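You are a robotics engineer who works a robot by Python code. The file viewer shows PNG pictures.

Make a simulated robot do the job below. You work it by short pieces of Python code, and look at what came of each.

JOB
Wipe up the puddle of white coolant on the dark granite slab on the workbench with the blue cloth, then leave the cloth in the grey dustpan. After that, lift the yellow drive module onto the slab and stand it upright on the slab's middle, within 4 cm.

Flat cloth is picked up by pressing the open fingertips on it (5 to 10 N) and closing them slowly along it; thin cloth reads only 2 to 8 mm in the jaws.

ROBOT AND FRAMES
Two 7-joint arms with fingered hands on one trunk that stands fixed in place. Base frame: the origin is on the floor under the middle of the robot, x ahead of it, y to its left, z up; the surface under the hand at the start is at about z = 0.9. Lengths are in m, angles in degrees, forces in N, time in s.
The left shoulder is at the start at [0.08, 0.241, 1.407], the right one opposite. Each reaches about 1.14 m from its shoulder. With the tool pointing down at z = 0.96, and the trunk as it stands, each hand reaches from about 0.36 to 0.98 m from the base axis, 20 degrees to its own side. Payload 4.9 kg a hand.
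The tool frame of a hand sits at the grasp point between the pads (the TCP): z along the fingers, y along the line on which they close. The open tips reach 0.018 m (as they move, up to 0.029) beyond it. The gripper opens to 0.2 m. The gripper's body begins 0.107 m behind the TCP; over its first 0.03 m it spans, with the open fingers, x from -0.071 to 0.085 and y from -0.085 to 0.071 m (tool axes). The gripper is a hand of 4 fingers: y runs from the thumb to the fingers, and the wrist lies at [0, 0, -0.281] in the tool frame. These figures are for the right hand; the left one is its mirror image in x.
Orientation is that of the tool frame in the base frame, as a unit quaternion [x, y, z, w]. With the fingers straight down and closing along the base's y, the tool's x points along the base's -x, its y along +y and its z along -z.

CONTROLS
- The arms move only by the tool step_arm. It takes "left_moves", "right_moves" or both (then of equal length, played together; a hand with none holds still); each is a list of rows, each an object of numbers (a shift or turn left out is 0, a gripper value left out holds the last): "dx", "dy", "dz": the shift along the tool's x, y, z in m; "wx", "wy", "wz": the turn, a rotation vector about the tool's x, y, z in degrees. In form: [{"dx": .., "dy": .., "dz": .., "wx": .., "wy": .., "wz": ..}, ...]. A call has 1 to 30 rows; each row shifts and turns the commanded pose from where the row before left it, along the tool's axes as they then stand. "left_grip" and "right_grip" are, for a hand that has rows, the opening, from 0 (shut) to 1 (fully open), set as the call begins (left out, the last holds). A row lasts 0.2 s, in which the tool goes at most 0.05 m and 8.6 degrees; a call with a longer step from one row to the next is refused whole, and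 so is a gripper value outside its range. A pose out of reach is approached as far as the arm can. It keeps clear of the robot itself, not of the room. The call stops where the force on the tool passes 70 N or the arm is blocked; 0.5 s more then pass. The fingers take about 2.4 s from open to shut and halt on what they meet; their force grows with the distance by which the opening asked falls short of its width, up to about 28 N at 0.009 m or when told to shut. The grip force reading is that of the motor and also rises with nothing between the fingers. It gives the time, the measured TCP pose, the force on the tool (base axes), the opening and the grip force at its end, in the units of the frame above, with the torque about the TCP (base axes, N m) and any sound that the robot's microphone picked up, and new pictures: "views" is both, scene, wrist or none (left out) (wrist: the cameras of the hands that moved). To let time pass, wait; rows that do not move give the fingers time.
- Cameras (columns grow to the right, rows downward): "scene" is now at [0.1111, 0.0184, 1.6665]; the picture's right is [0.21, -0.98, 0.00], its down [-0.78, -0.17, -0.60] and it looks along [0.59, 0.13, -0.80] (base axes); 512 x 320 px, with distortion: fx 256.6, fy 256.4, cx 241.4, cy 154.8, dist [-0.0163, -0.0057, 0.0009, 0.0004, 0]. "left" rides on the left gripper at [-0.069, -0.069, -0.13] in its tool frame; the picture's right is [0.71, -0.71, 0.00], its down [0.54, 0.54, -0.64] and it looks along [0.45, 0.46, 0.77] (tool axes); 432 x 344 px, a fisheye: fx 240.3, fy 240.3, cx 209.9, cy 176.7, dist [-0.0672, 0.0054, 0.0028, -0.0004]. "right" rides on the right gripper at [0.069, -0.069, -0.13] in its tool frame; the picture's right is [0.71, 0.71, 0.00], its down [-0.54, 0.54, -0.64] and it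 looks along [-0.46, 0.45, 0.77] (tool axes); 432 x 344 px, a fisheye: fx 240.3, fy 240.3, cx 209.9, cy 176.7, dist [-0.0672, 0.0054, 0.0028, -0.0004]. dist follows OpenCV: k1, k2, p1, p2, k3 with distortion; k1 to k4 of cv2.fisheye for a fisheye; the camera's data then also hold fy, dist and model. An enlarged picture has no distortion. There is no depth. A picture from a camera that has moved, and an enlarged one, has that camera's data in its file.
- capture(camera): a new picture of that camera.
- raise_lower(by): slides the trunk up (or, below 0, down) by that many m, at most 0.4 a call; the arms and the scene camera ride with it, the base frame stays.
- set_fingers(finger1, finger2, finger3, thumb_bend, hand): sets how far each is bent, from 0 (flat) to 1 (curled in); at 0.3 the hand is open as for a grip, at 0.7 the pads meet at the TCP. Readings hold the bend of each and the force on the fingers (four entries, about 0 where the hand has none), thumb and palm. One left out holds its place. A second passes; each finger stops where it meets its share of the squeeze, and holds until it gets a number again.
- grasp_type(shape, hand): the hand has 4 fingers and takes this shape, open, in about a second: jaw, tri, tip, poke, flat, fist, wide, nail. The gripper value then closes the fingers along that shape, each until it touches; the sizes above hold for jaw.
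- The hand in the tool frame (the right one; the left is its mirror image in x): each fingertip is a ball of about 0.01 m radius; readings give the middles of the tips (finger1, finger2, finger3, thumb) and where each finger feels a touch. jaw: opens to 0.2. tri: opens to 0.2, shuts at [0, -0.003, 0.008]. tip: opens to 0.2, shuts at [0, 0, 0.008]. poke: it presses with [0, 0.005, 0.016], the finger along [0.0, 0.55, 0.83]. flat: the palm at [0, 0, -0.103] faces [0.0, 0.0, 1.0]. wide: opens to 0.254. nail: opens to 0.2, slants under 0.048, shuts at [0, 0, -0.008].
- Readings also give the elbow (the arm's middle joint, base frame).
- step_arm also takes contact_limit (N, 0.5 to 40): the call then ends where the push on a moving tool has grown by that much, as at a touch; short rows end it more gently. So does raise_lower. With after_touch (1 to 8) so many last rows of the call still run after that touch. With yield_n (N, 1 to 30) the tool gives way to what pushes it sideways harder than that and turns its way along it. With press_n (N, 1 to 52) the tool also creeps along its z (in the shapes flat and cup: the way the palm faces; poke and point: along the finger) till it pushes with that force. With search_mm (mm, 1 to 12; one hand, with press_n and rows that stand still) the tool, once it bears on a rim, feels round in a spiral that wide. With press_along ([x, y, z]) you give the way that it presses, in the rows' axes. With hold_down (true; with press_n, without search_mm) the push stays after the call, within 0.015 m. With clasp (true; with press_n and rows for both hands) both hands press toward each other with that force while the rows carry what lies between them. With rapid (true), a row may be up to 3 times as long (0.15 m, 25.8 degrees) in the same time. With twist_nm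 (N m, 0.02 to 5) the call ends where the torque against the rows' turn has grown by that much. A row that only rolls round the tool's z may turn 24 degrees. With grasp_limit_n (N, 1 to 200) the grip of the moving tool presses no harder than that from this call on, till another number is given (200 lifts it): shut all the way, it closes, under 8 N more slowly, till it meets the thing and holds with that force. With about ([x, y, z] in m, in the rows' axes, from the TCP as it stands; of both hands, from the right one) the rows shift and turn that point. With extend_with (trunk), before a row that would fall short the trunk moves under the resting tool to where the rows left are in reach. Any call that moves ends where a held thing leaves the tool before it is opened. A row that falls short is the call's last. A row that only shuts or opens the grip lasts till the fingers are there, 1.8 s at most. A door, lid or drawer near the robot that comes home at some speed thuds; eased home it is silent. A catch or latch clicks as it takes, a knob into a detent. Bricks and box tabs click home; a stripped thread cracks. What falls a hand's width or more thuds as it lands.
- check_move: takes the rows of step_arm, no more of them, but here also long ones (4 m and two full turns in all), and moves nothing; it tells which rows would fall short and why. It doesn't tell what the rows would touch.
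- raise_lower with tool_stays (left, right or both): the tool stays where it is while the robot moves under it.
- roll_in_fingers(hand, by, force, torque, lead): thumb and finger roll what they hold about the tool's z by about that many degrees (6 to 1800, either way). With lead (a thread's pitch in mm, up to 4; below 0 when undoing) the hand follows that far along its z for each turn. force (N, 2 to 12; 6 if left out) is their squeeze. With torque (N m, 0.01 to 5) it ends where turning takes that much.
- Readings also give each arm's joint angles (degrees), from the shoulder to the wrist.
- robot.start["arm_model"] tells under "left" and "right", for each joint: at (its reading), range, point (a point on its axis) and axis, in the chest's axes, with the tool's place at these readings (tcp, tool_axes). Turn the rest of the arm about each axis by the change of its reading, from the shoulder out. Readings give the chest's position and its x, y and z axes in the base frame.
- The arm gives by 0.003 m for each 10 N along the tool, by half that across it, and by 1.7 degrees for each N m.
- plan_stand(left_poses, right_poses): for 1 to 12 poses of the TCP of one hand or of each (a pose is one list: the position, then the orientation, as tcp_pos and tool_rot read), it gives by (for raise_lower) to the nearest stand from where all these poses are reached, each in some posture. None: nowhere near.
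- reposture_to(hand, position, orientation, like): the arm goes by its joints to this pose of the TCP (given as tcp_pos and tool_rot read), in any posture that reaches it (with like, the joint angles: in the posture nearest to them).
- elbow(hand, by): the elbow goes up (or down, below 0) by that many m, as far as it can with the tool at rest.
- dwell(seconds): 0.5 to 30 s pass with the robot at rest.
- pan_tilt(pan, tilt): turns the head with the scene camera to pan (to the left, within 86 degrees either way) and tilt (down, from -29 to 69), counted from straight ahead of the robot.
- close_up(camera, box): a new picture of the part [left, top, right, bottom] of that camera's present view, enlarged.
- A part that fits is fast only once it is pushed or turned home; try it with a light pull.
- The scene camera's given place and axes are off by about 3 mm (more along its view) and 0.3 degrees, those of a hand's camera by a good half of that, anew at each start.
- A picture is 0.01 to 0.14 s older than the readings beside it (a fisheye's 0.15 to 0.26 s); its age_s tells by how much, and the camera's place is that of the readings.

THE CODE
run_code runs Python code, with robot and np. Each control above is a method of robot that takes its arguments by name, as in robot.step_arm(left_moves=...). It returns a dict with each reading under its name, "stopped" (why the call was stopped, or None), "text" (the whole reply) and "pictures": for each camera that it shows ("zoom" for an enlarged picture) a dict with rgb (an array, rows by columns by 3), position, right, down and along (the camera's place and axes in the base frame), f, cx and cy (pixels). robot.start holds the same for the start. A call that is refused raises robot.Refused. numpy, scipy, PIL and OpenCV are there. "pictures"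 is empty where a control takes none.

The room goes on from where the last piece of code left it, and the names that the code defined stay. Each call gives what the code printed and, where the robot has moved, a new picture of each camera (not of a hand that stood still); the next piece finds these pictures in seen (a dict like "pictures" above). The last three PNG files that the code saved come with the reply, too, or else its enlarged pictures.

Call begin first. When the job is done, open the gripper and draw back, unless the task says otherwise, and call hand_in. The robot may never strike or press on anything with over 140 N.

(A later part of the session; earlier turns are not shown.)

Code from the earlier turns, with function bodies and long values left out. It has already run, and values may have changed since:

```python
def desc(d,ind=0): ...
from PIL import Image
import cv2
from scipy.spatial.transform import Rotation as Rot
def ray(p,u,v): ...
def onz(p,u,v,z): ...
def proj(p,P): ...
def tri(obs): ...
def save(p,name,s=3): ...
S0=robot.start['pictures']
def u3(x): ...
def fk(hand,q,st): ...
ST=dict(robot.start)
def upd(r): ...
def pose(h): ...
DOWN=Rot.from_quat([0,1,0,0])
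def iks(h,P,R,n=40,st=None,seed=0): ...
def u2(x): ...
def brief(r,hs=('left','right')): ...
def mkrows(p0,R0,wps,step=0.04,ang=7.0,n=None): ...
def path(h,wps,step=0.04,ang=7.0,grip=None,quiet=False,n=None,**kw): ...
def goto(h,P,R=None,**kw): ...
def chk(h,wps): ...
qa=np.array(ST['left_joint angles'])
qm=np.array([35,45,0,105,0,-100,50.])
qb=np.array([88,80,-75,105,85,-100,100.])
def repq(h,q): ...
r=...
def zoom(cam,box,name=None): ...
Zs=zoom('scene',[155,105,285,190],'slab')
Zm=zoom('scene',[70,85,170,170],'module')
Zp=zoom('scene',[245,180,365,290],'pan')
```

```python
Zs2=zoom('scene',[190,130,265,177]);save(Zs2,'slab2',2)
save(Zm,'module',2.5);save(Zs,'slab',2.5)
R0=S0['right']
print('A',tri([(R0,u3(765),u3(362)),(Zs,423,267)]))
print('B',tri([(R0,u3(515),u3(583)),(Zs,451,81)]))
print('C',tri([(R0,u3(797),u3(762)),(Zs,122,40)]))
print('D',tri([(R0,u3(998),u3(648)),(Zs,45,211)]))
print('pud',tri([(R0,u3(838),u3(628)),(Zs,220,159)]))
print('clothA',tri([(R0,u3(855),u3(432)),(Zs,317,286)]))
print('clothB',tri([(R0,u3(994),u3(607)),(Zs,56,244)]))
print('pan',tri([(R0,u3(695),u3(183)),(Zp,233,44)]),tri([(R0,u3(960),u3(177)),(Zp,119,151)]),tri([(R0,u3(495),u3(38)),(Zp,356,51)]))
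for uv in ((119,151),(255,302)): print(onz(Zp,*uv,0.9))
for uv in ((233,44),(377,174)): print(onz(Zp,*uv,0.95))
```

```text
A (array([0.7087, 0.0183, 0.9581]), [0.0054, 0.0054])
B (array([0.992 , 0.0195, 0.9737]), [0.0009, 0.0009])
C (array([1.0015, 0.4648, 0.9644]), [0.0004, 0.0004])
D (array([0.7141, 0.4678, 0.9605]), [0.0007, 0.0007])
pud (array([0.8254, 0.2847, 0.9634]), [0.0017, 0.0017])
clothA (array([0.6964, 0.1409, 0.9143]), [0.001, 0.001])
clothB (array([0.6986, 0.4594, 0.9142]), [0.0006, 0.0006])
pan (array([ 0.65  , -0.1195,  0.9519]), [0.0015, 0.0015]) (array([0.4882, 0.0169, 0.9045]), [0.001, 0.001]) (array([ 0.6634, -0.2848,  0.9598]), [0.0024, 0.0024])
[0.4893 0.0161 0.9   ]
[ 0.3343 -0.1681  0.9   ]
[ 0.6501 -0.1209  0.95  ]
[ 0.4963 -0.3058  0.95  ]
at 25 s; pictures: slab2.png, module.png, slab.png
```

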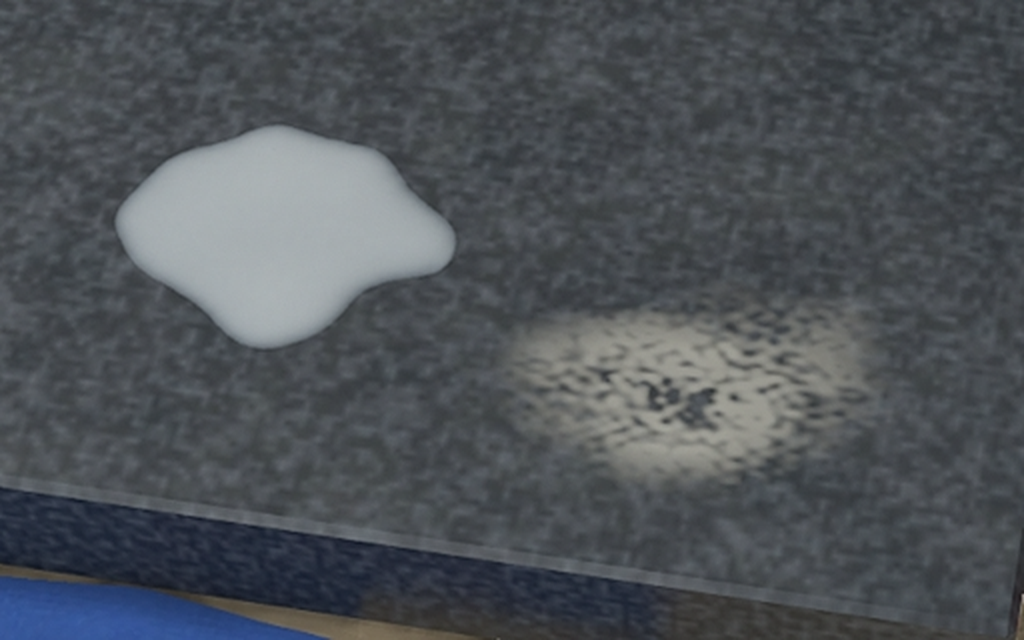

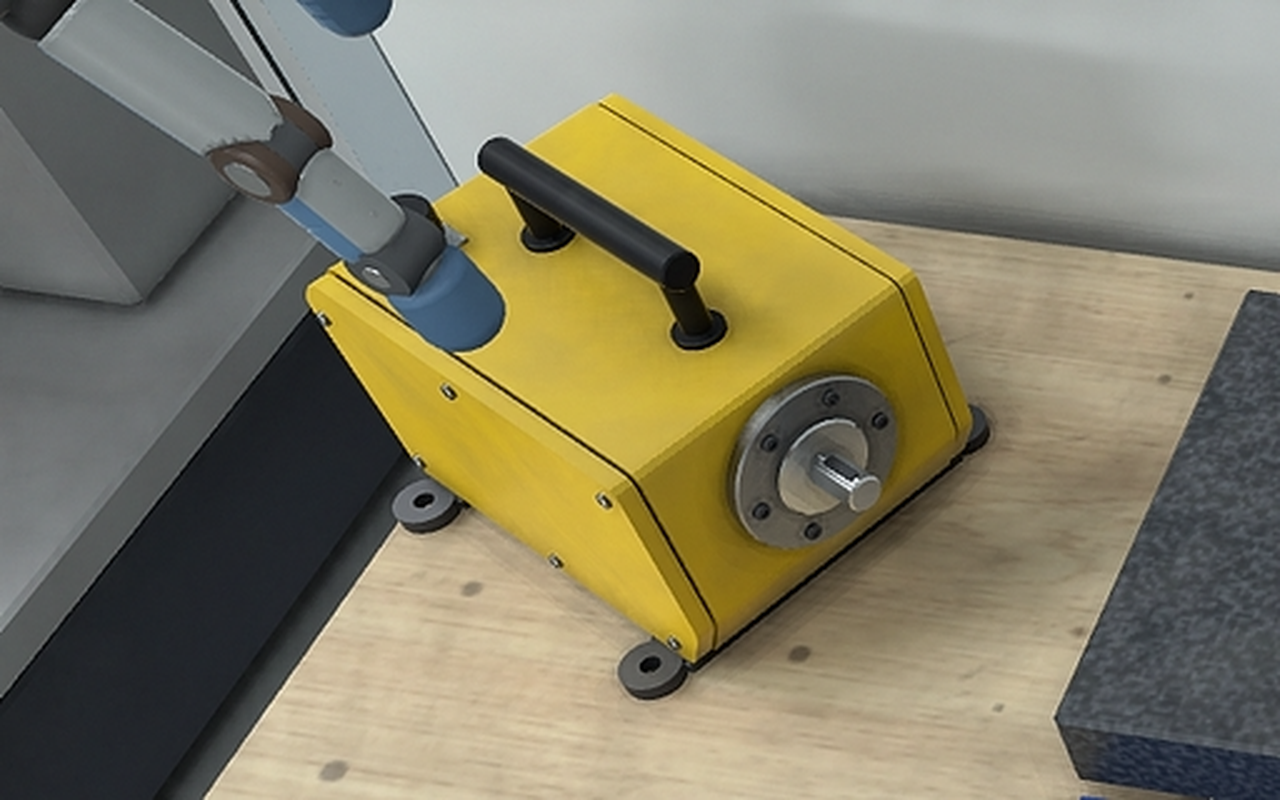

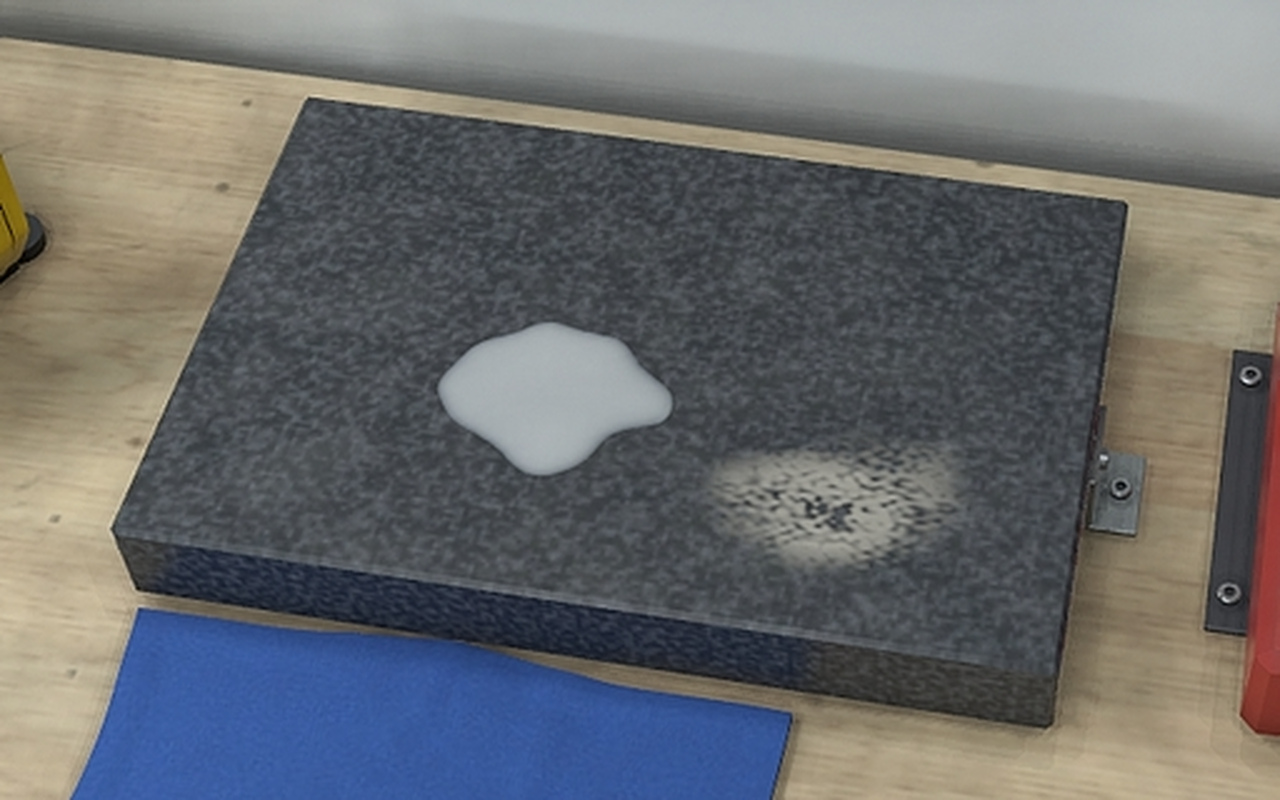

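```python
print('beige',onz(Zs,333,201,0.962),onz(R0,u3(785),u3(520),0.962))
r=repq('right',np.array([35,45,0,105,0,100,50.]))
if r: r=repq('right',np.array([88,80,-75,105,-85,100,100.]))
```

```text
beige [0.7851 0.1372 0.962 ] [0.7841 0.1385 0.962 ]
refused it found no way there; nothing moved
at 25 s; pictures: scene
```

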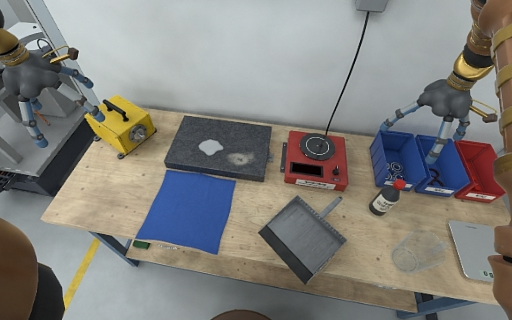

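```python
p,R,_=fk('right',np.array([25,45,0,105,0,100,50.]),ST);print(p,R[:,2])
r=goto('right',p,Rot.from_matrix(R))
r=repq('right',np.array([88,80,-75,105,-85,100,100.]))
```

```text
[ 0.3743 -0.3771  1.7549] [-0.8518  0.3973  0.3416]
t 30.8 stopped None
right pos [0.3712, -0.3842, 1.754] rot [-0.568, -0.078, 0.691, 0.441] F [0.5, 0.5, -0.9] T [0.01, 0.0, -0.03] w 0.1998 gf 0.2
   q [-18.2, 70.0, 64.7, 105.7, -21.7, 108.4, 98.3] elbow [0.4977, -0.1445, 1.4729] chest z 1.6065
t 38.4 stopped None
right pos [0.5465, -0.5586, 1.3833] rot [-0.062, 0.992, 0.104, 0.04] F [0.2, 0.1, 0.4] T [-0.01, -0.02, 0.01] w 0.1998 gf 0.1
   q [88.8, 80.6, -75.7, 105.9, -84.6, 99.0, 100.4] elbow [0.1275, -0.6816, 1.5447] chest z 1.6087
at 38 s; pictures: scene, right
```

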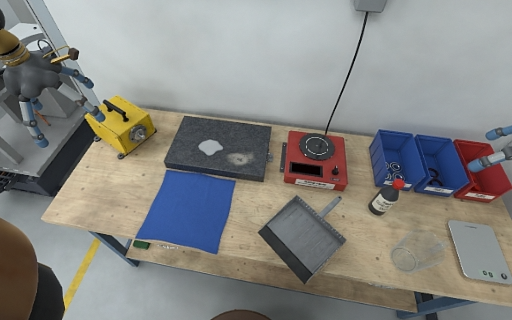

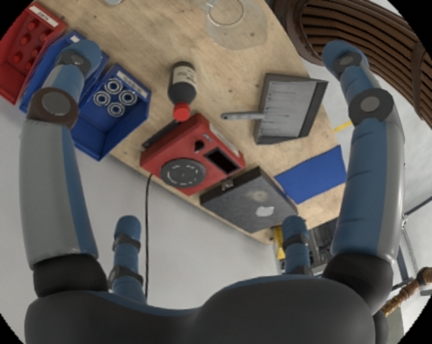

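```python
r=goto('left',[0.54,0.30,1.30],DOWN)
r=brief(robot.raise_lower(by=-0.13))
r=goto('left',[0.54,0.30,1.02],DOWN)
```

```text
t 41.1 stopped None
left pos [0.5416, 0.3011, 1.2966] rot [0.0, 1.0, 0.001, -0.003] F [-0.1, -0.4, -0.1] T [0.02, -0.01, -0.01] w 0.1996 gf 0.0
   q [67.3, 79.8, -88.3, 126.7, 82.8, -97.6, 148.9] elbow [0.288, 0.6305, 1.5319] chest z 1.6086
t 43.2 stopped None
left pos [0.5387, 0.3019, 1.1677] rot [0.0, 1.0, 0.001, -0.002] F [0.0, 0.3, 0.9] T [0.0, 0.04, -0.01] w 0.1996 gf 0.0
   q [67.3, 80.3, -88.3, 126.8, 83.1, -97.3, 148.9] elbow [0.2884, 0.6304, 1.4049] chest z 1.4781
right pos [0.5464, -0.5615, 1.2521] rot [-0.062, 0.992, 0.105, 0.039] F [-0.1, 0.2, 0.1] T [0.01, -0.03, -0.02] w 0.1998 gf 0.1
   q [88.9, 81.0, -75.6, 105.9, -84.2, 99.0, 100.4] elbow [0.1313, -0.6809, 1.417] chest z 1.4781
t 44.6 stopped None
left pos [0.5418, 0.3014, 1.0177] rot [0.0, 1.0, 0.001, -0.003] F [-0.4, -0.4, -0.8] T [0.01, 0.0, 0.0] w 0.1996 gf 0.1
   q [68.6, 71.1, -103.2, 121.2, 67.1, -89.2, 145.1] elbow [0.2719, 0.6185, 1.3214] chest z 1.4773
at 45 s; pictures: scene, right, left
```

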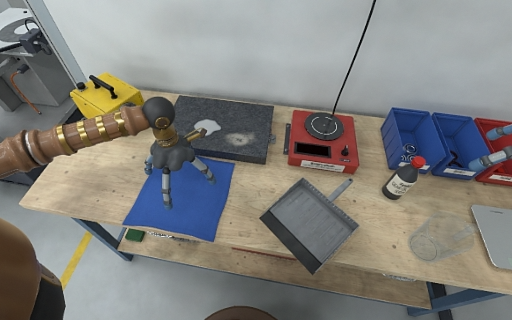

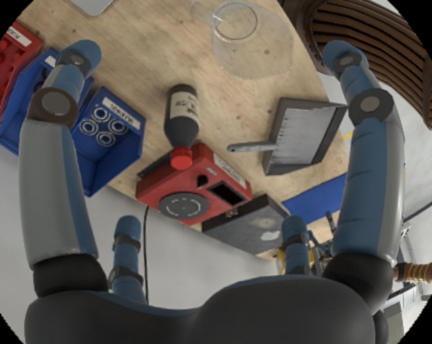

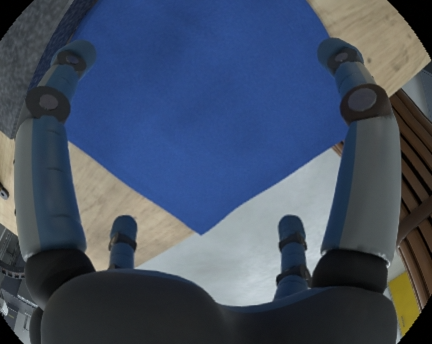

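```python
S3=seen['scene']
def yaw(a): return Rot.from_euler('z',a,degrees=True)*DOWN
RW=yaw(-90)
r=goto('left',[0.54,0.30,0.97],RW)
r=goto('left',[0.54,0.30,0.90],RW,step=0.004,contact_limit=4)
print(ST['left_finger forces'],ST['left_fingertips'])
```

```text
t 47.5 stopped None
left pos [0.5389, 0.2986, 0.9713] rot [0.708, 0.707, 0.004, 0.002] F [-0.4, -0.6, 0.0] T [0.0, -0.01, -0.03] w 0.1996 gf 0.1
   q [64.0, 80.8, -115.5, 119.0, 68.2, -72.6, 60.4] elbow [0.3053, 0.6216, 1.387] chest z 1.4773
t 50.9 stopped stopped in row 15 (left hand): the force on the tool changed by as much as was asked; the commanded pose now lies on the row's line, as far along as the tool got
left pos [0.5383, 0.2993, 0.9215] rot [0.707, 0.708, 0.0, 0.0] F [1.0, 0.4, 2.7] T [0.05, -0.01, -0.01] w 0.1996 gf 0.1
   q [63.3, 77.3, -119.0, 114.8, 65.0, -70.1, 59.3] elbow [0.305, 0.6094, 1.3609] chest z 1.477
[0.0, 0.0, 0.0, 0.1, 0.0, 0.0] [[-0.1095, -0.0008, 0.0077], [-0.0008, 0.1095, 0.0078], [0.1093, 0.0, 0.0085], [-0.0004, -0.1111, 0.0077]]
at 51 s; pictures: scene, left
```

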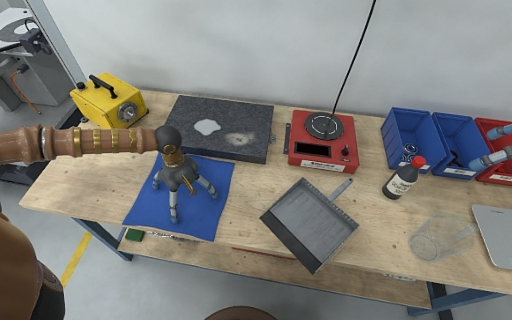

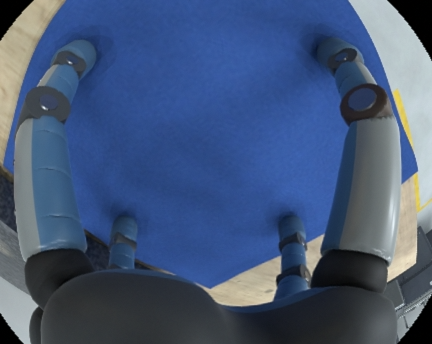

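```python
Z=dict(dx=0,dy=0,dz=0,wx=0,wy=0,wz=0)
def line(h='left'):
    print('z',ST[h+'_tcp_pos'],'F',ST[h+'_wrist_force'],'w',ST[h+'_grip_width'],'gf',ST[h+'_gripper_force'],'ff',ST[h+'_finger forces'],ST['stopped'])
upd(robot.step_arm(left_moves=[Z]*5,press_n=7));line()
for g in (0.92,0.84,0.76,0.68,0.6,0.5):
    upd(robot.step_arm(left_moves=[Z]*5,left_grip=g,press_n=7));line()
    if ST['stopped']: break
```

```text
z [0.5379, 0.2991, 0.921] F [0.5, 0.2, 7.0] w 0.1996 gf 0.1 ff [0.0, 0.0, 0.1, 0.0, 0.0, 0.1] None
z [0.5387, 0.3002, 0.9226] F [-1.9, -0.4, 10.7] w 0.1394 gf 2.8 ff [0.1, 0.0, 0.0, 0.0, 0.0, 0.0] None
z [0.5382, 0.3007, 0.9215] F [0.3, 0.6, 3.0] w 0.1 gf 1.7 ff [0.0, 0.0, 0.0, 0.1, 0.2, 0.0] None
z [0.5376, 0.2999, 0.9196] F [-0.2, 0.3, 5.0] w 0.0885 gf 4.2 ff [0.1, 0.0, 0.0, 0.0, 0.0, 0.1] None
z [0.537, 0.2992, 0.92] F [0.3, 0.4, 7.7] w 0.0845 gf 1.4 ff [0.0, 0.0, 0.1, 0.0, 0.1, 0.1] None
z [0.5381, 0.2992, 0.9184] F [-0.8, 0.6, 9.3] w 0.0738 gf 1.8 ff [0.0, 0.0, 0.0, 0.0, 0.0, 0.1] None
z [0.5381, 0.2991, 0.9183] F [0.2, -0.1, 8.2] w 0.0649 gf 1.6 ff [0.0, 0.1, 0.1, 0.0, 0.0, 0.0] None
at 65 s; pictures: scene, left
```

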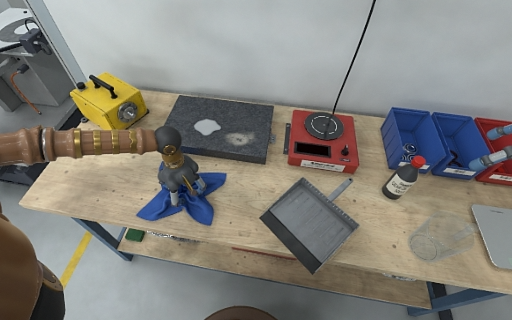

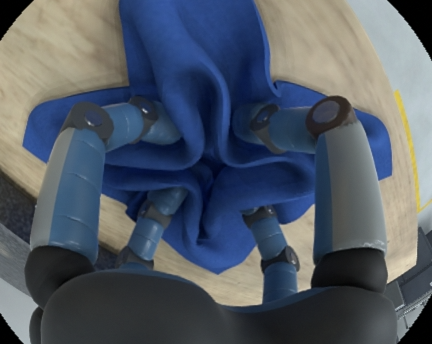

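```python
for g in (0.35,0.2,0.1,0.0):
    upd(robot.step_arm(left_moves=[Z]*5,left_grip=g,press_n=6));line()
    if ST['stopped']: break
print(ST['left_fingertips'],ST['left_bend'])
```

```text
z [0.538, 0.2997, 0.9226] F [-0.2, -0.6, 7.4] w 0.0698 gf 0.1 ff [0.0, 0.0, 0.0, 0.0, 0.1, 0.0] None
z [0.538, 0.2993, 0.9173] F [-0.3, 0.2, 3.6] w 0.0407 gf 9.6 ff [0.1, 0.0, 0.0, 0.1, 0.1, 0.0] None
z [0.5379, 0.2995, 0.9172] F [-1.1, 0.3, 6.9] w 0.0363 gf 27.8 ff [0.0, 0.0, 0.0, 0.0, 0.0, 0.0] None
z [0.5378, 0.2995, 0.9173] F [-0.3, 0.5, 6.3] w 0.0359 gf 27.5 ff [0.0, 0.1, 0.1, 0.0, 0.0, 0.0] None
[[-0.0188, 0.0004, 0.0034], [0.0002, 0.0211, 0.0037], [0.0189, 0.0001, 0.0033], [0.0001, -0.019, 0.0034]] [0.68, 0.68, 0.68, 0.64]
at 70 s; pictures: scene, left
```

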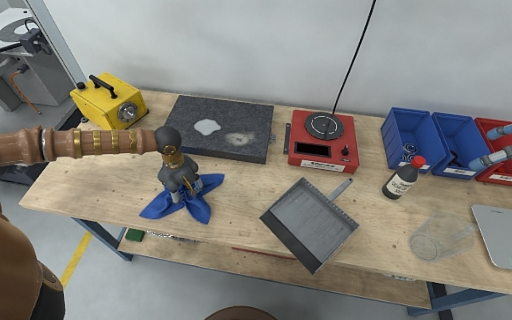

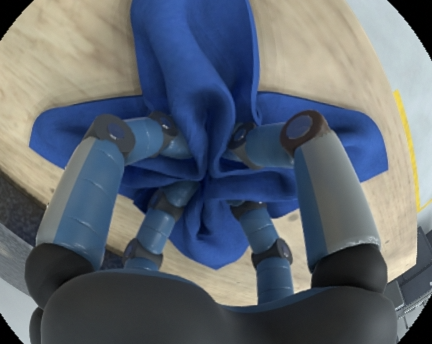

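```python
r=goto('left',[0.54,0.30,0.97],RW,step=0.008)
r=goto('left',[0.54,0.30,1.16],RW,step=0.02)
z=zoom('scene',[110,110,250,230]);save(z,'hang',2)
```

```text
t 72.1 stopped None
left pos [0.5399, 0.2987, 0.9697] rot [0.706, 0.708, -0.002, 0.001] F [-0.4, 0.2, -0.2] T [0.0, 0.06, -0.02] w 0.0358 gf 27.7
   q [64.2, 80.8, -114.9, 118.7, 69.2, -73.0, 59.8] elbow [0.3027, 0.6183, 1.3834] chest z 1.4742
t 74.7 stopped None
left pos [0.5393, 0.2992, 1.158] rot [0.706, 0.708, 0.0, 0.001] F [-0.4, 0.7, 0.0] T [0.01, 0.01, 0.0] w 0.0358 gf 27.6
   q [66.8, 93.1, -97.4, 126.9, 87.9, -82.1, 60.2] elbow [0.2938, 0.6367, 1.4974] chest z 1.4785
at 75 s; pictures: scene, left, hang.png
```

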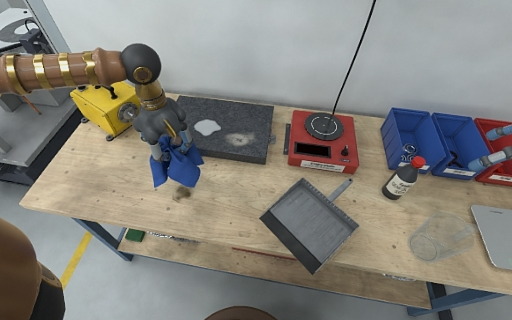

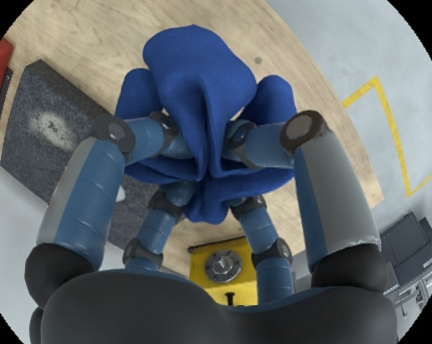

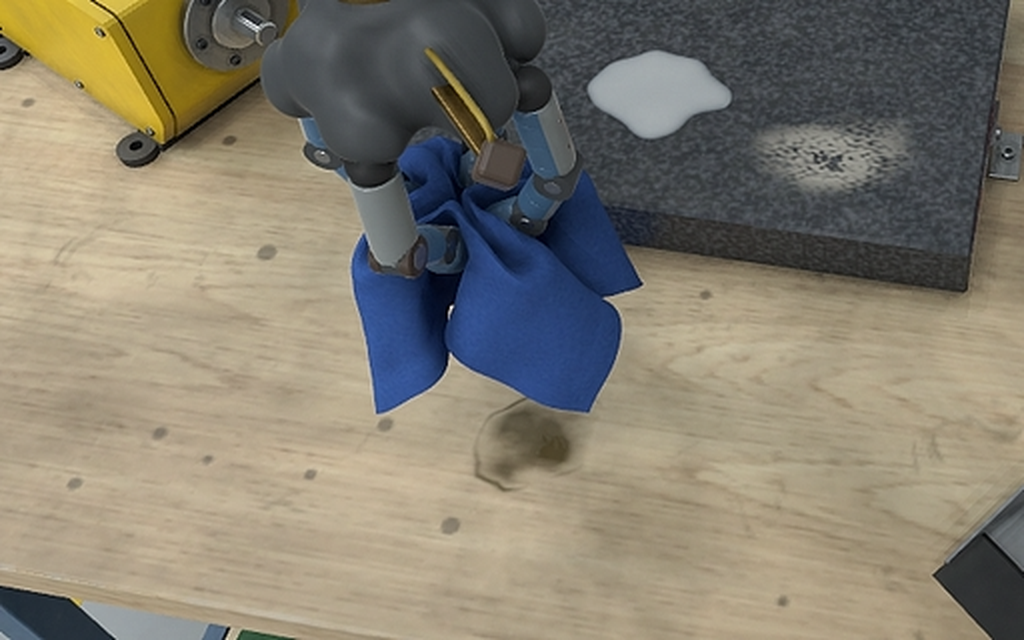

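```python
def topview(p,z,x0,x1,y0,y1,res=0.0007):
    xs=np.arange(x1,x0,-res);ys=np.arange(y1,y0,-res)
    X,Y=np.meshgrid(xs,ys,indexing='ij')
    uv=proj(p,np.stack([X.ravel(),Y.ravel(),np.full(X.size,z)],1)).astype(np.float32)
    return cv2.remap(p['rgb'],uv[:,0].reshape(X.shape),uv[:,1].reshape(X.shape),cv2.INTER_CUBIC),xs,ys
tv,xs,ys=topview(Zs2,0.96,0.74,0.92,0.2,0.38)
m=tv.astype(int).min(2)>150
ii,jj=np.nonzero(m);print('puddle x',xs[ii].min(),xs[ii].max(),'y',ys[jj].min(),ys[jj].max(),'c',xs[ii].mean(),ys[jj].mean(),'area cm2',m.sum()*0.07**2)
chk('left',[([0.825,0.285,1.16],RW),([0.825,0.285,0.98],RW),([0.90,0.285,0.98],RW),([0.90,0.2,0.98],RW),([0.92,0.36,0.98],RW)])
r=goto('left',[0.825,0.287,1.16],RW,step=0.03)
```

```text
puddle x 0.7820999999999934 0.8702999999999976 y 0.23020000000000462 0.3380000000000013 c 0.829120259042029 0.28662817693059917 area cm2 60.15240000000001
left hand would fall short: row 5 (row 5: the arm is stretched; short by 0.042 m and 0.0 degrees; the last pose is in reach with the trunk moved by -0.05 m; with extend_with the robot looks for a place from which the rows are in reach)
left fingertips at the last pose, as now bent (base frame): [[0.921, 0.342, 0.978], [0.941, 0.361, 0.978], [0.92, 0.38, 0.979], [0.901, 0.361, 0.978]]
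t 78.1 stopped None
left pos [0.8281, 0.2863, 1.1625] rot [0.709, 0.705, 0.0, -0.001] F [-0.8, 0.5, -2.1] T [-0.02, -0.06, 0.0] w 0.0358 gf 27.4
   q [38.1, 92.1, -96.0, 72.4, 93.7, -84.8, 33.6] elbow [0.4556, 0.4824, 1.4807] chest z 1.4709
at 78 s; pictures: scene, left
```

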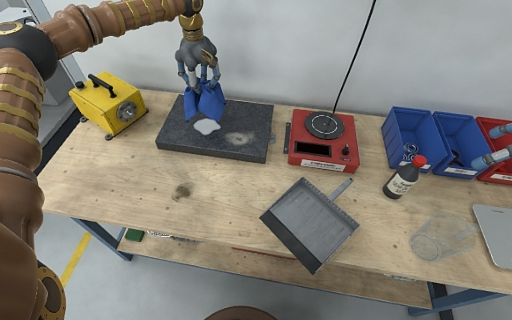

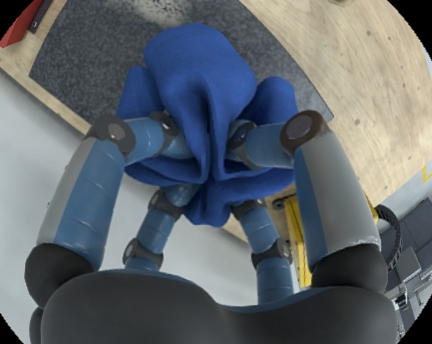

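```python
r=brief(robot.raise_lower(by=-0.06),('left',))
r=goto('left',[0.827,0.287,1.02],RW,step=0.01)
z=zoom('scene',[140,60,290,170]);save(z,'a',2)
r=goto('left',[0.827,0.287,0.96],RW,step=0.004,contact_limit=5)
z=zoom('scene',[140,60,290,170]);save(z,'b',2)
```

```text
t 81.2 stopped None
left pos [0.8259, 0.2876, 1.1045] rot [0.709, 0.705, 0.001, -0.001] F [0.6, -0.3, -0.4] T [0.0, 0.04, 0.0] w 0.0358 gf 28.3
   q [38.2, 92.0, -95.8, 72.6, 93.5, -84.8, 33.8] elbow [0.4561, 0.4866, 1.4194] chest z 1.4095
t 83.5 stopped None
left pos [0.8283, 0.2869, 1.0199] rot [0.707, 0.707, 0.004, 0.001] F [0.3, -0.7, 0.0] T [-0.03, 0.01, 0.0] w 0.0358 gf 27.5
   q [37.2, 85.0, -98.5, 70.1, 87.7, -80.0, 33.7] elbow [0.4574, 0.48, 1.3729] chest z 1.4199
t 86.2 stopped stopped in row 11 (left hand): the force on the tool changed by as much as was asked; the commanded pose now lies on the row's line, as far along as the tool got
left pos [0.8282, 0.2855, 0.9863] rot [0.706, 0.708, -0.001, -0.003] F [0.2, 0.2, 3.8] T [0.01, 0.04, -0.01] w 0.0358 gf 28.2
   q [36.2, 82.1, -98.8, 67.8, 85.9, -79.1, 32.8] elbow [0.4599, 0.4689, 1.353] chest z 1.4198
at 86 s; pictures: scene, right, left, a.png, b.png
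```

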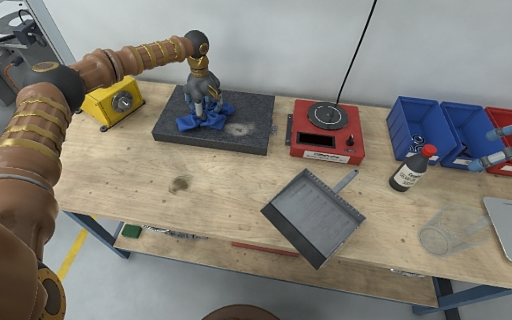

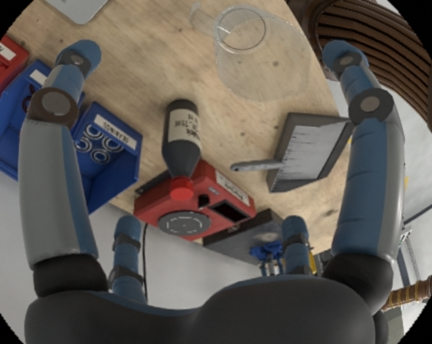

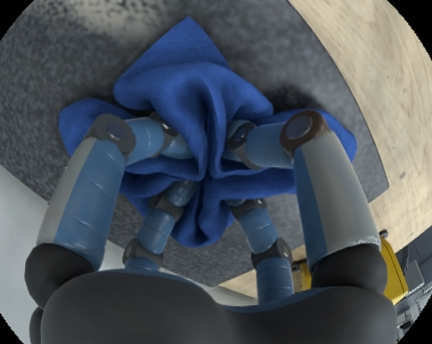

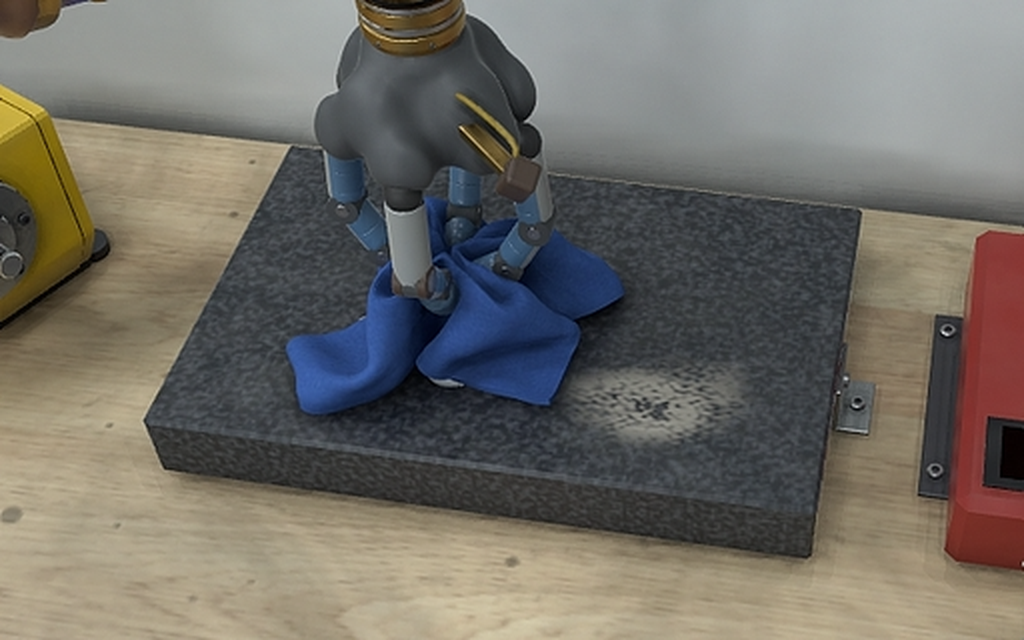

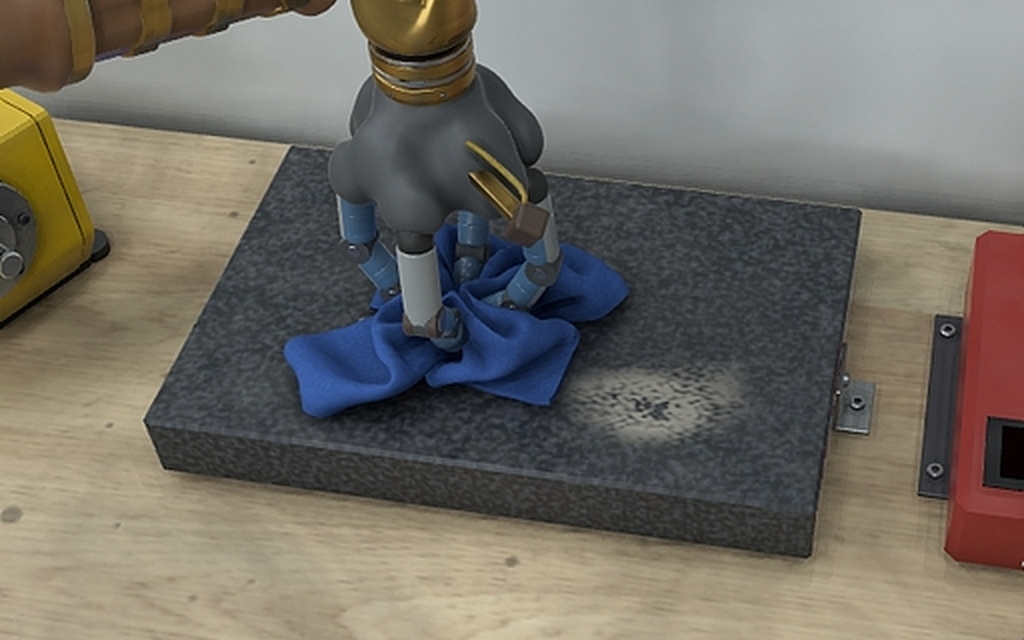

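```python
def wipe(pts,press=7,step=0.008):
    # horizontal waypoints; z is left to the press control
    dense=[];p=np.array(ST['left_tcp_pos'][:2])
    for q in pts:
        q=np.array(q);k=max(1,int(np.ceil(np.linalg.norm(q-p)/step-1e-6)))
        dense+= [p+(q-p)*(i+1)/k for i in range(k)];p=q
    for i in range(0,len(dense),30):
        p0,R=pose('left')
        rows=mkrows(p0,R,[([a[0],a[1],p0[2]],RW) for a in dense[i:i+30]],n=1)
        upd(robot.step_arm(left_moves=rows,press_n=press));line()
        if ST['stopped']: return
upd(robot.step_arm(left_moves=[Z]*10,press_n=7));line()
c=np.array([0.827,0.285]);pts=[];th=0
while th<2*np.pi*3.6:
    rr=min(0.02*th/(2*np.pi),0.05); pts.append(c+rr*np.array([np.cos(th),1.15*np.sin(th)])); th+=0.0065/max(rr,0.008)
print(len(pts))
wipe(pts)
z=zoom('scene',[140,60,290,170]);save(z,'b',2)
```

```text
z [0.8281, 0.2843, 0.9852] F [-0.5, 0.2, 8.1] w 0.0358 gf 28.0 ff [0.0, 0.1, 0.0, 0.0, 0.0, 0.0] None
115
z [0.807, 0.2564, 0.9822] F [-1.1, 2.1, 7.7] w 0.0358 gf 27.9 ff [0.0, 0.0, 0.0, 0.1, 0.0, 0.0] None
z [0.787, 0.3147, 0.9823] F [1.3, 1.4, 7.2] w 0.0358 gf 27.7 ff [0.1, 0.1, 0.0, 0.0, 0.0, 0.0] None
z [0.8742, 0.296, 0.982] F [-0.7, -1.9, 6.3] w 0.0358 gf 27.6 ff [0.0, 0.0, 0.0, 0.1, 0.1, 0.0] None
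z [0.7864, 0.2548, 0.9818] F [-1.7, 2.3, 7.6] w 0.0358 gf 27.9 ff [0.1, 0.0, 0.1, 0.0, 0.1, 0.0] None
at 114 s; pictures: scene, left, b.png
```

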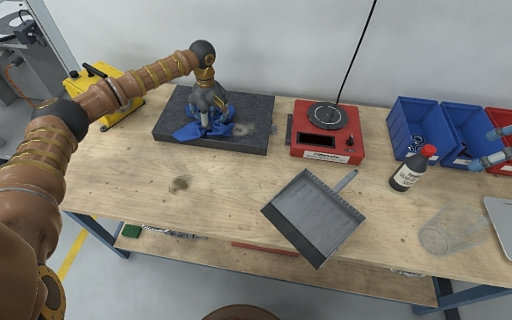

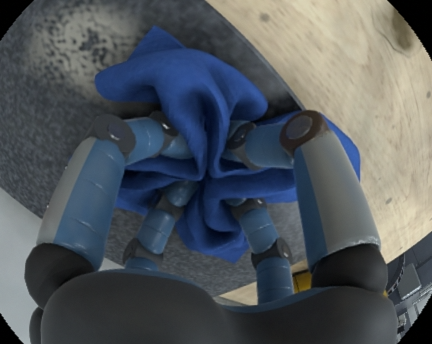

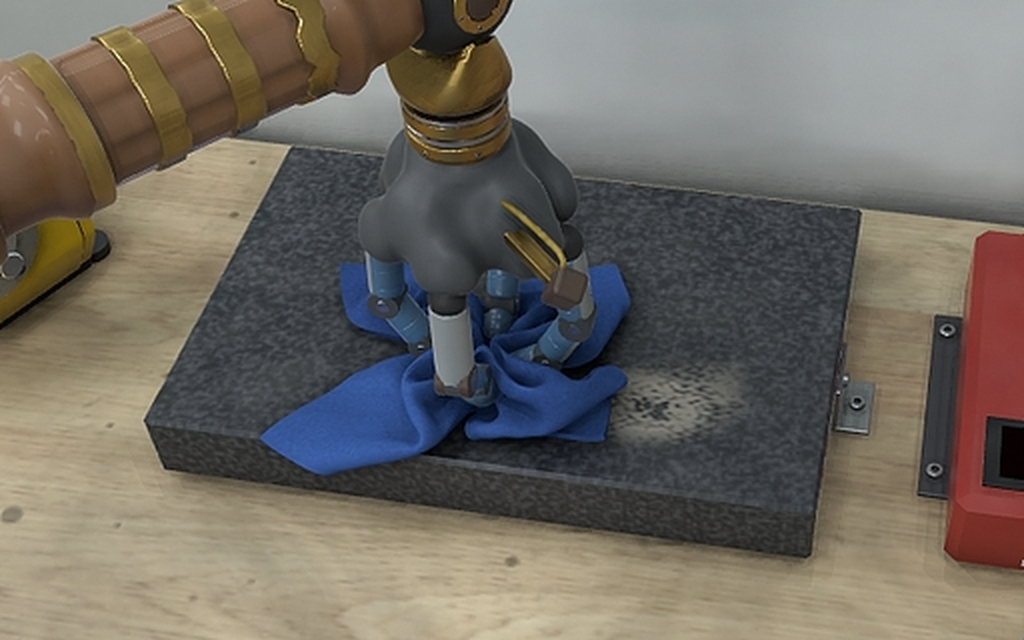

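```python
wipe([[0.827,0.285]])
r=goto('left',[0.827,0.285,1.20],RW,step=0.015)
Zw=zoom('scene',[145,80,285,165]);save(Zw,'b',2.5)
```

```text
z [0.8255, 0.282, 0.9834] F [-2.3, -1.3, 6.5] w 0.0358 gf 28.1 ff [0.1, 0.0, 0.0, 0.0, 0.1, 0.0] None
t 118.9 stopped None
left pos [0.8258, 0.2861, 1.1949] rot [0.707, 0.707, -0.001, 0.001] F [-1.3, 0.4, -0.5] T [-0.01, 0.0, 0.06] w 0.0356 gf 28.7
   q [37.0, 85.1, -74.8, 72.1, 80.6, -102.5, 33.3] elbow [0.461, 0.4752, 1.3931] chest z 1.4195
at 119 s; pictures: scene, left, b.png
```

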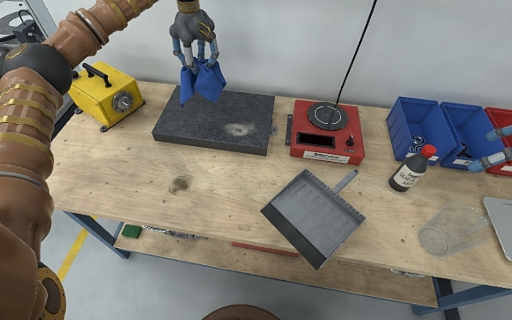

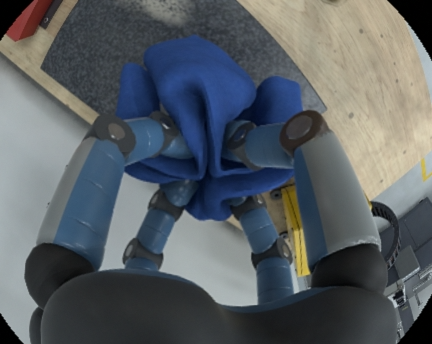

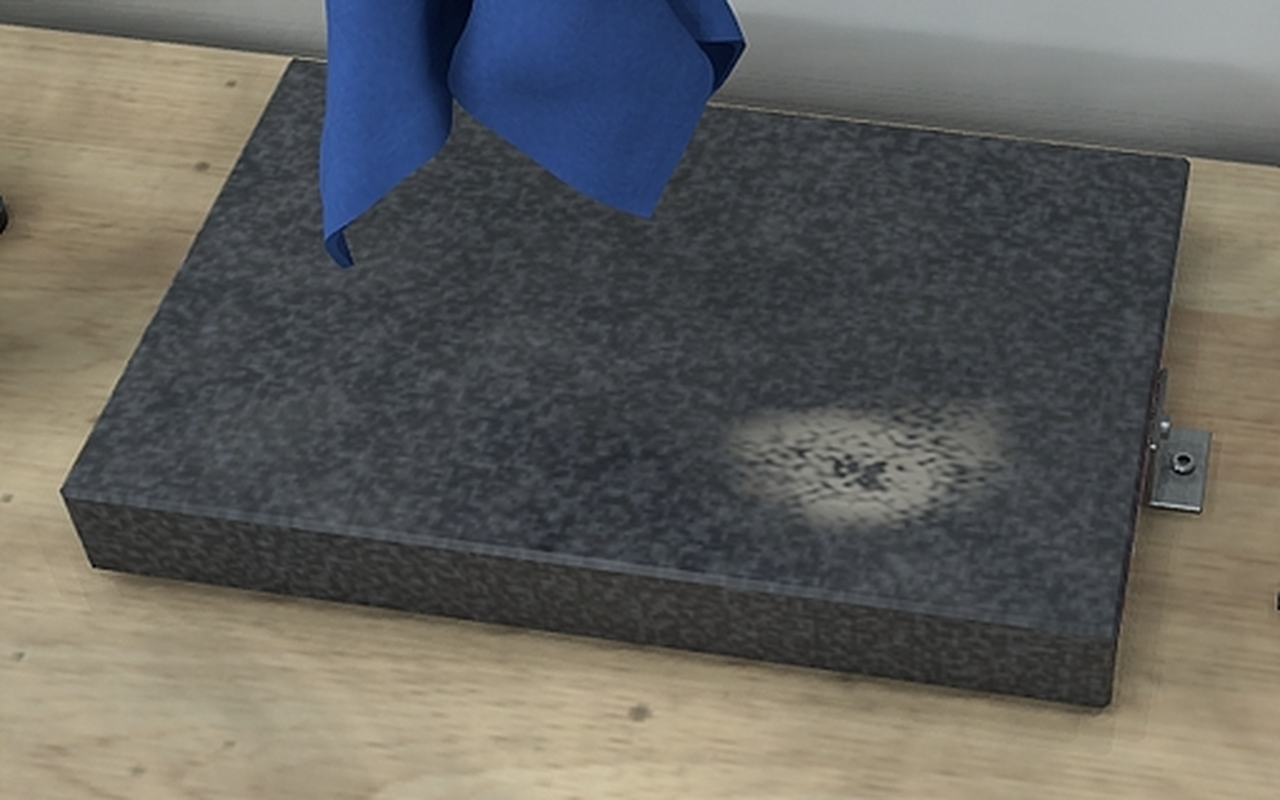

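```python
r=goto('left',[0.62,0.50,1.18],RW,step=0.025)
Zw=zoom('scene',[145,80,285,165]);Zw2=zoom('scene',[165,100,250,153]);save(Zw2,'a',2.5)
a,xs,ys=topview(Zs,0.96,0.69,1.03,0.0,0.49,0.0008);b,_,_=topview(Zw,0.96,0.69,1.03,0.0,0.49,0.0008)
def enh(x): return np.clip((cv2.GaussianBlur(x,(0,0),5).astype(float)-50)*4.5,0,255).astype(np.uint8)
Image.fromarray(np.vstack([np.hstack([a,b]),np.hstack([enh(a),enh(b)])])).save('b.png')
```

```text
t 123.3 stopped None
left pos [0.6215, 0.5017, 1.1809] rot [0.707, 0.707, -0.001, 0.002] F [-1.0, 1.1, -1.5] T [0.01, 0.04, 0.03] w 0.0356 gf 28.2
   q [74.4, 86.7, -79.8, 103.2, 89.2, -100.2, 28.3] elbow [0.238, 0.6619, 1.3874] chest z 1.4049
at 123 s; pictures: scene, left, a.png, b.png
```

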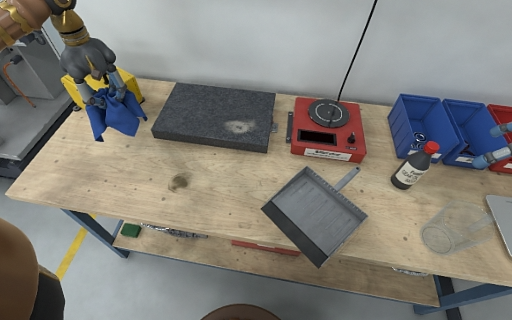

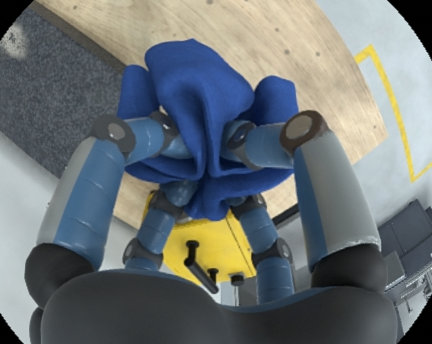

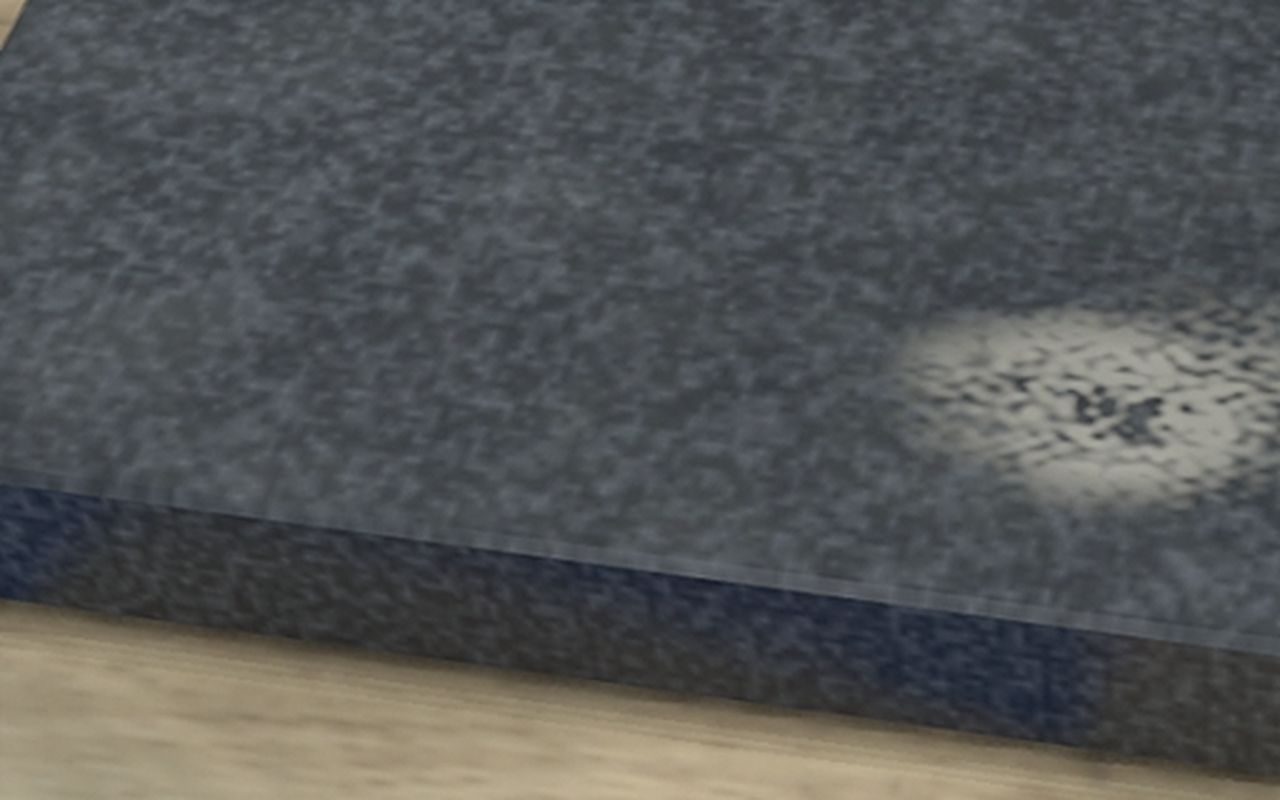

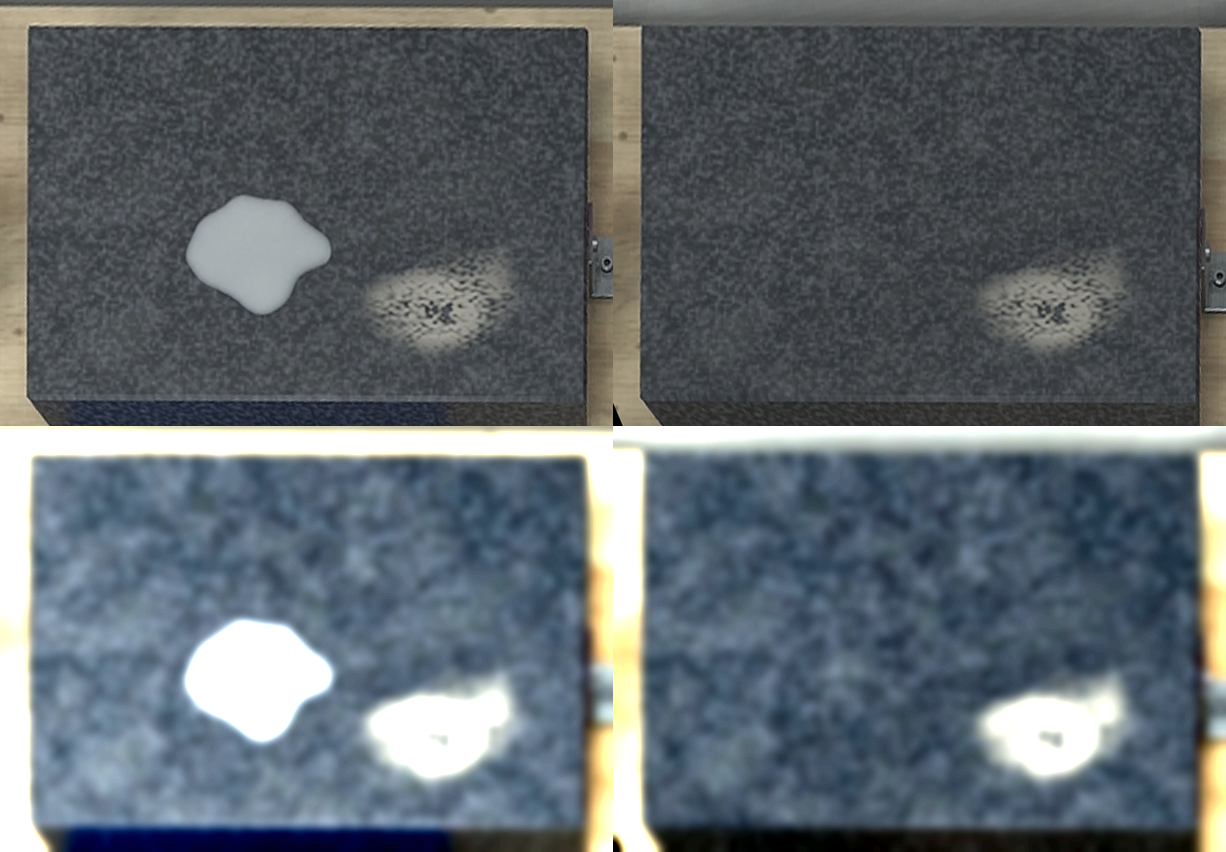

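```python
r=goto('left',[0.828,0.287,1.17],RW,step=0.03,quiet=True)
r=goto('left',[0.828,0.287,1.01],RW,step=0.012,quiet=True)
r=goto('left',[0.828,0.287,0.965],RW,step=0.004,contact_limit=5)
upd(robot.step_arm(left_moves=[Z]*5,press_n=7));line()
pts=[]
for i,x in enumerate((0.78,0.804,0.828,0.852,0.876)):
    ya,yb=(0.225,0.35) if i%2==0 else (0.35,0.225)
    pts+=[[x,ya],[x,yb]]
pts.append([0.828,0.287])
wipe(pts,step=0.009)
r=goto('left',[0.827,0.285,1.19],RW,step=0.015)
Zw=zoom('scene',[145,80,285,165]);save(Zw,'b',2.5)
```

```text
t 133.1 stopped stopped in row 8 (left hand): the force on the tool changed by as much as was asked; the commanded pose now lies on the row's line, as far along as the tool got
left pos [0.8285, 0.2854, 0.9883] rot [0.708, 0.706, 0.0, 0.003] F [-0.8, -0.3, 4.4] T [0.02, 0.02, 0.03] w 0.0356 gf 27.8
   q [37.2, 76.0, -88.3, 68.6, 76.3, -85.9, 31.5] elbow [0.4517, 0.4723, 1.3063] chest z 1.4144
z [0.8283, 0.2865, 0.9871] F [0.8, -0.2, 6.9] w 0.0356 gf 27.7 ff [0.0, 0.0, 0.1, 0.0, 0.1, 0.0] None
z [0.8028, 0.3171, 0.9838] F [0.6, 1.9, 7.1] w 0.0356 gf 28.1 ff [0.0, 0.0, 0.0, 0.0, 0.1, 0.0] None
z [0.8514, 0.3492, 0.9842] F [-3.2, -0.2, 6.8] w 0.0356 gf 28.3 ff [0.0, 0.0, 0.0, 0.0, 0.0, 0.1] None
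z [0.8781, 0.3376, 0.9832] F [-0.7, -2.8, 7.9] w 0.0356 gf 27.6 ff [0.0, 0.0, 0.1, 0.0, 0.0, 0.0] None
z [0.8272, 0.2896, 0.9843] F [2.1, 1.4, 8.1] w 0.0356 gf 28.0 ff [0.0, 0.0, 0.0, 0.1, 0.1, 0.0] None
t 159.4 stopped None
left pos [0.8287, 0.2854, 1.1873] rot [0.708, 0.706, -0.002, 0.0] F [0.6, -0.3, 0.0] T [-0.02, 0.01, -0.01] w 0.0357 gf 27.9
   q [36.0, 82.9, -72.4, 71.4, 77.4, -104.0, 32.5] elbow [0.464, 0.4715, 1.3801] chest z 1.4221
at 159 s; pictures: scene, left, b.png
```

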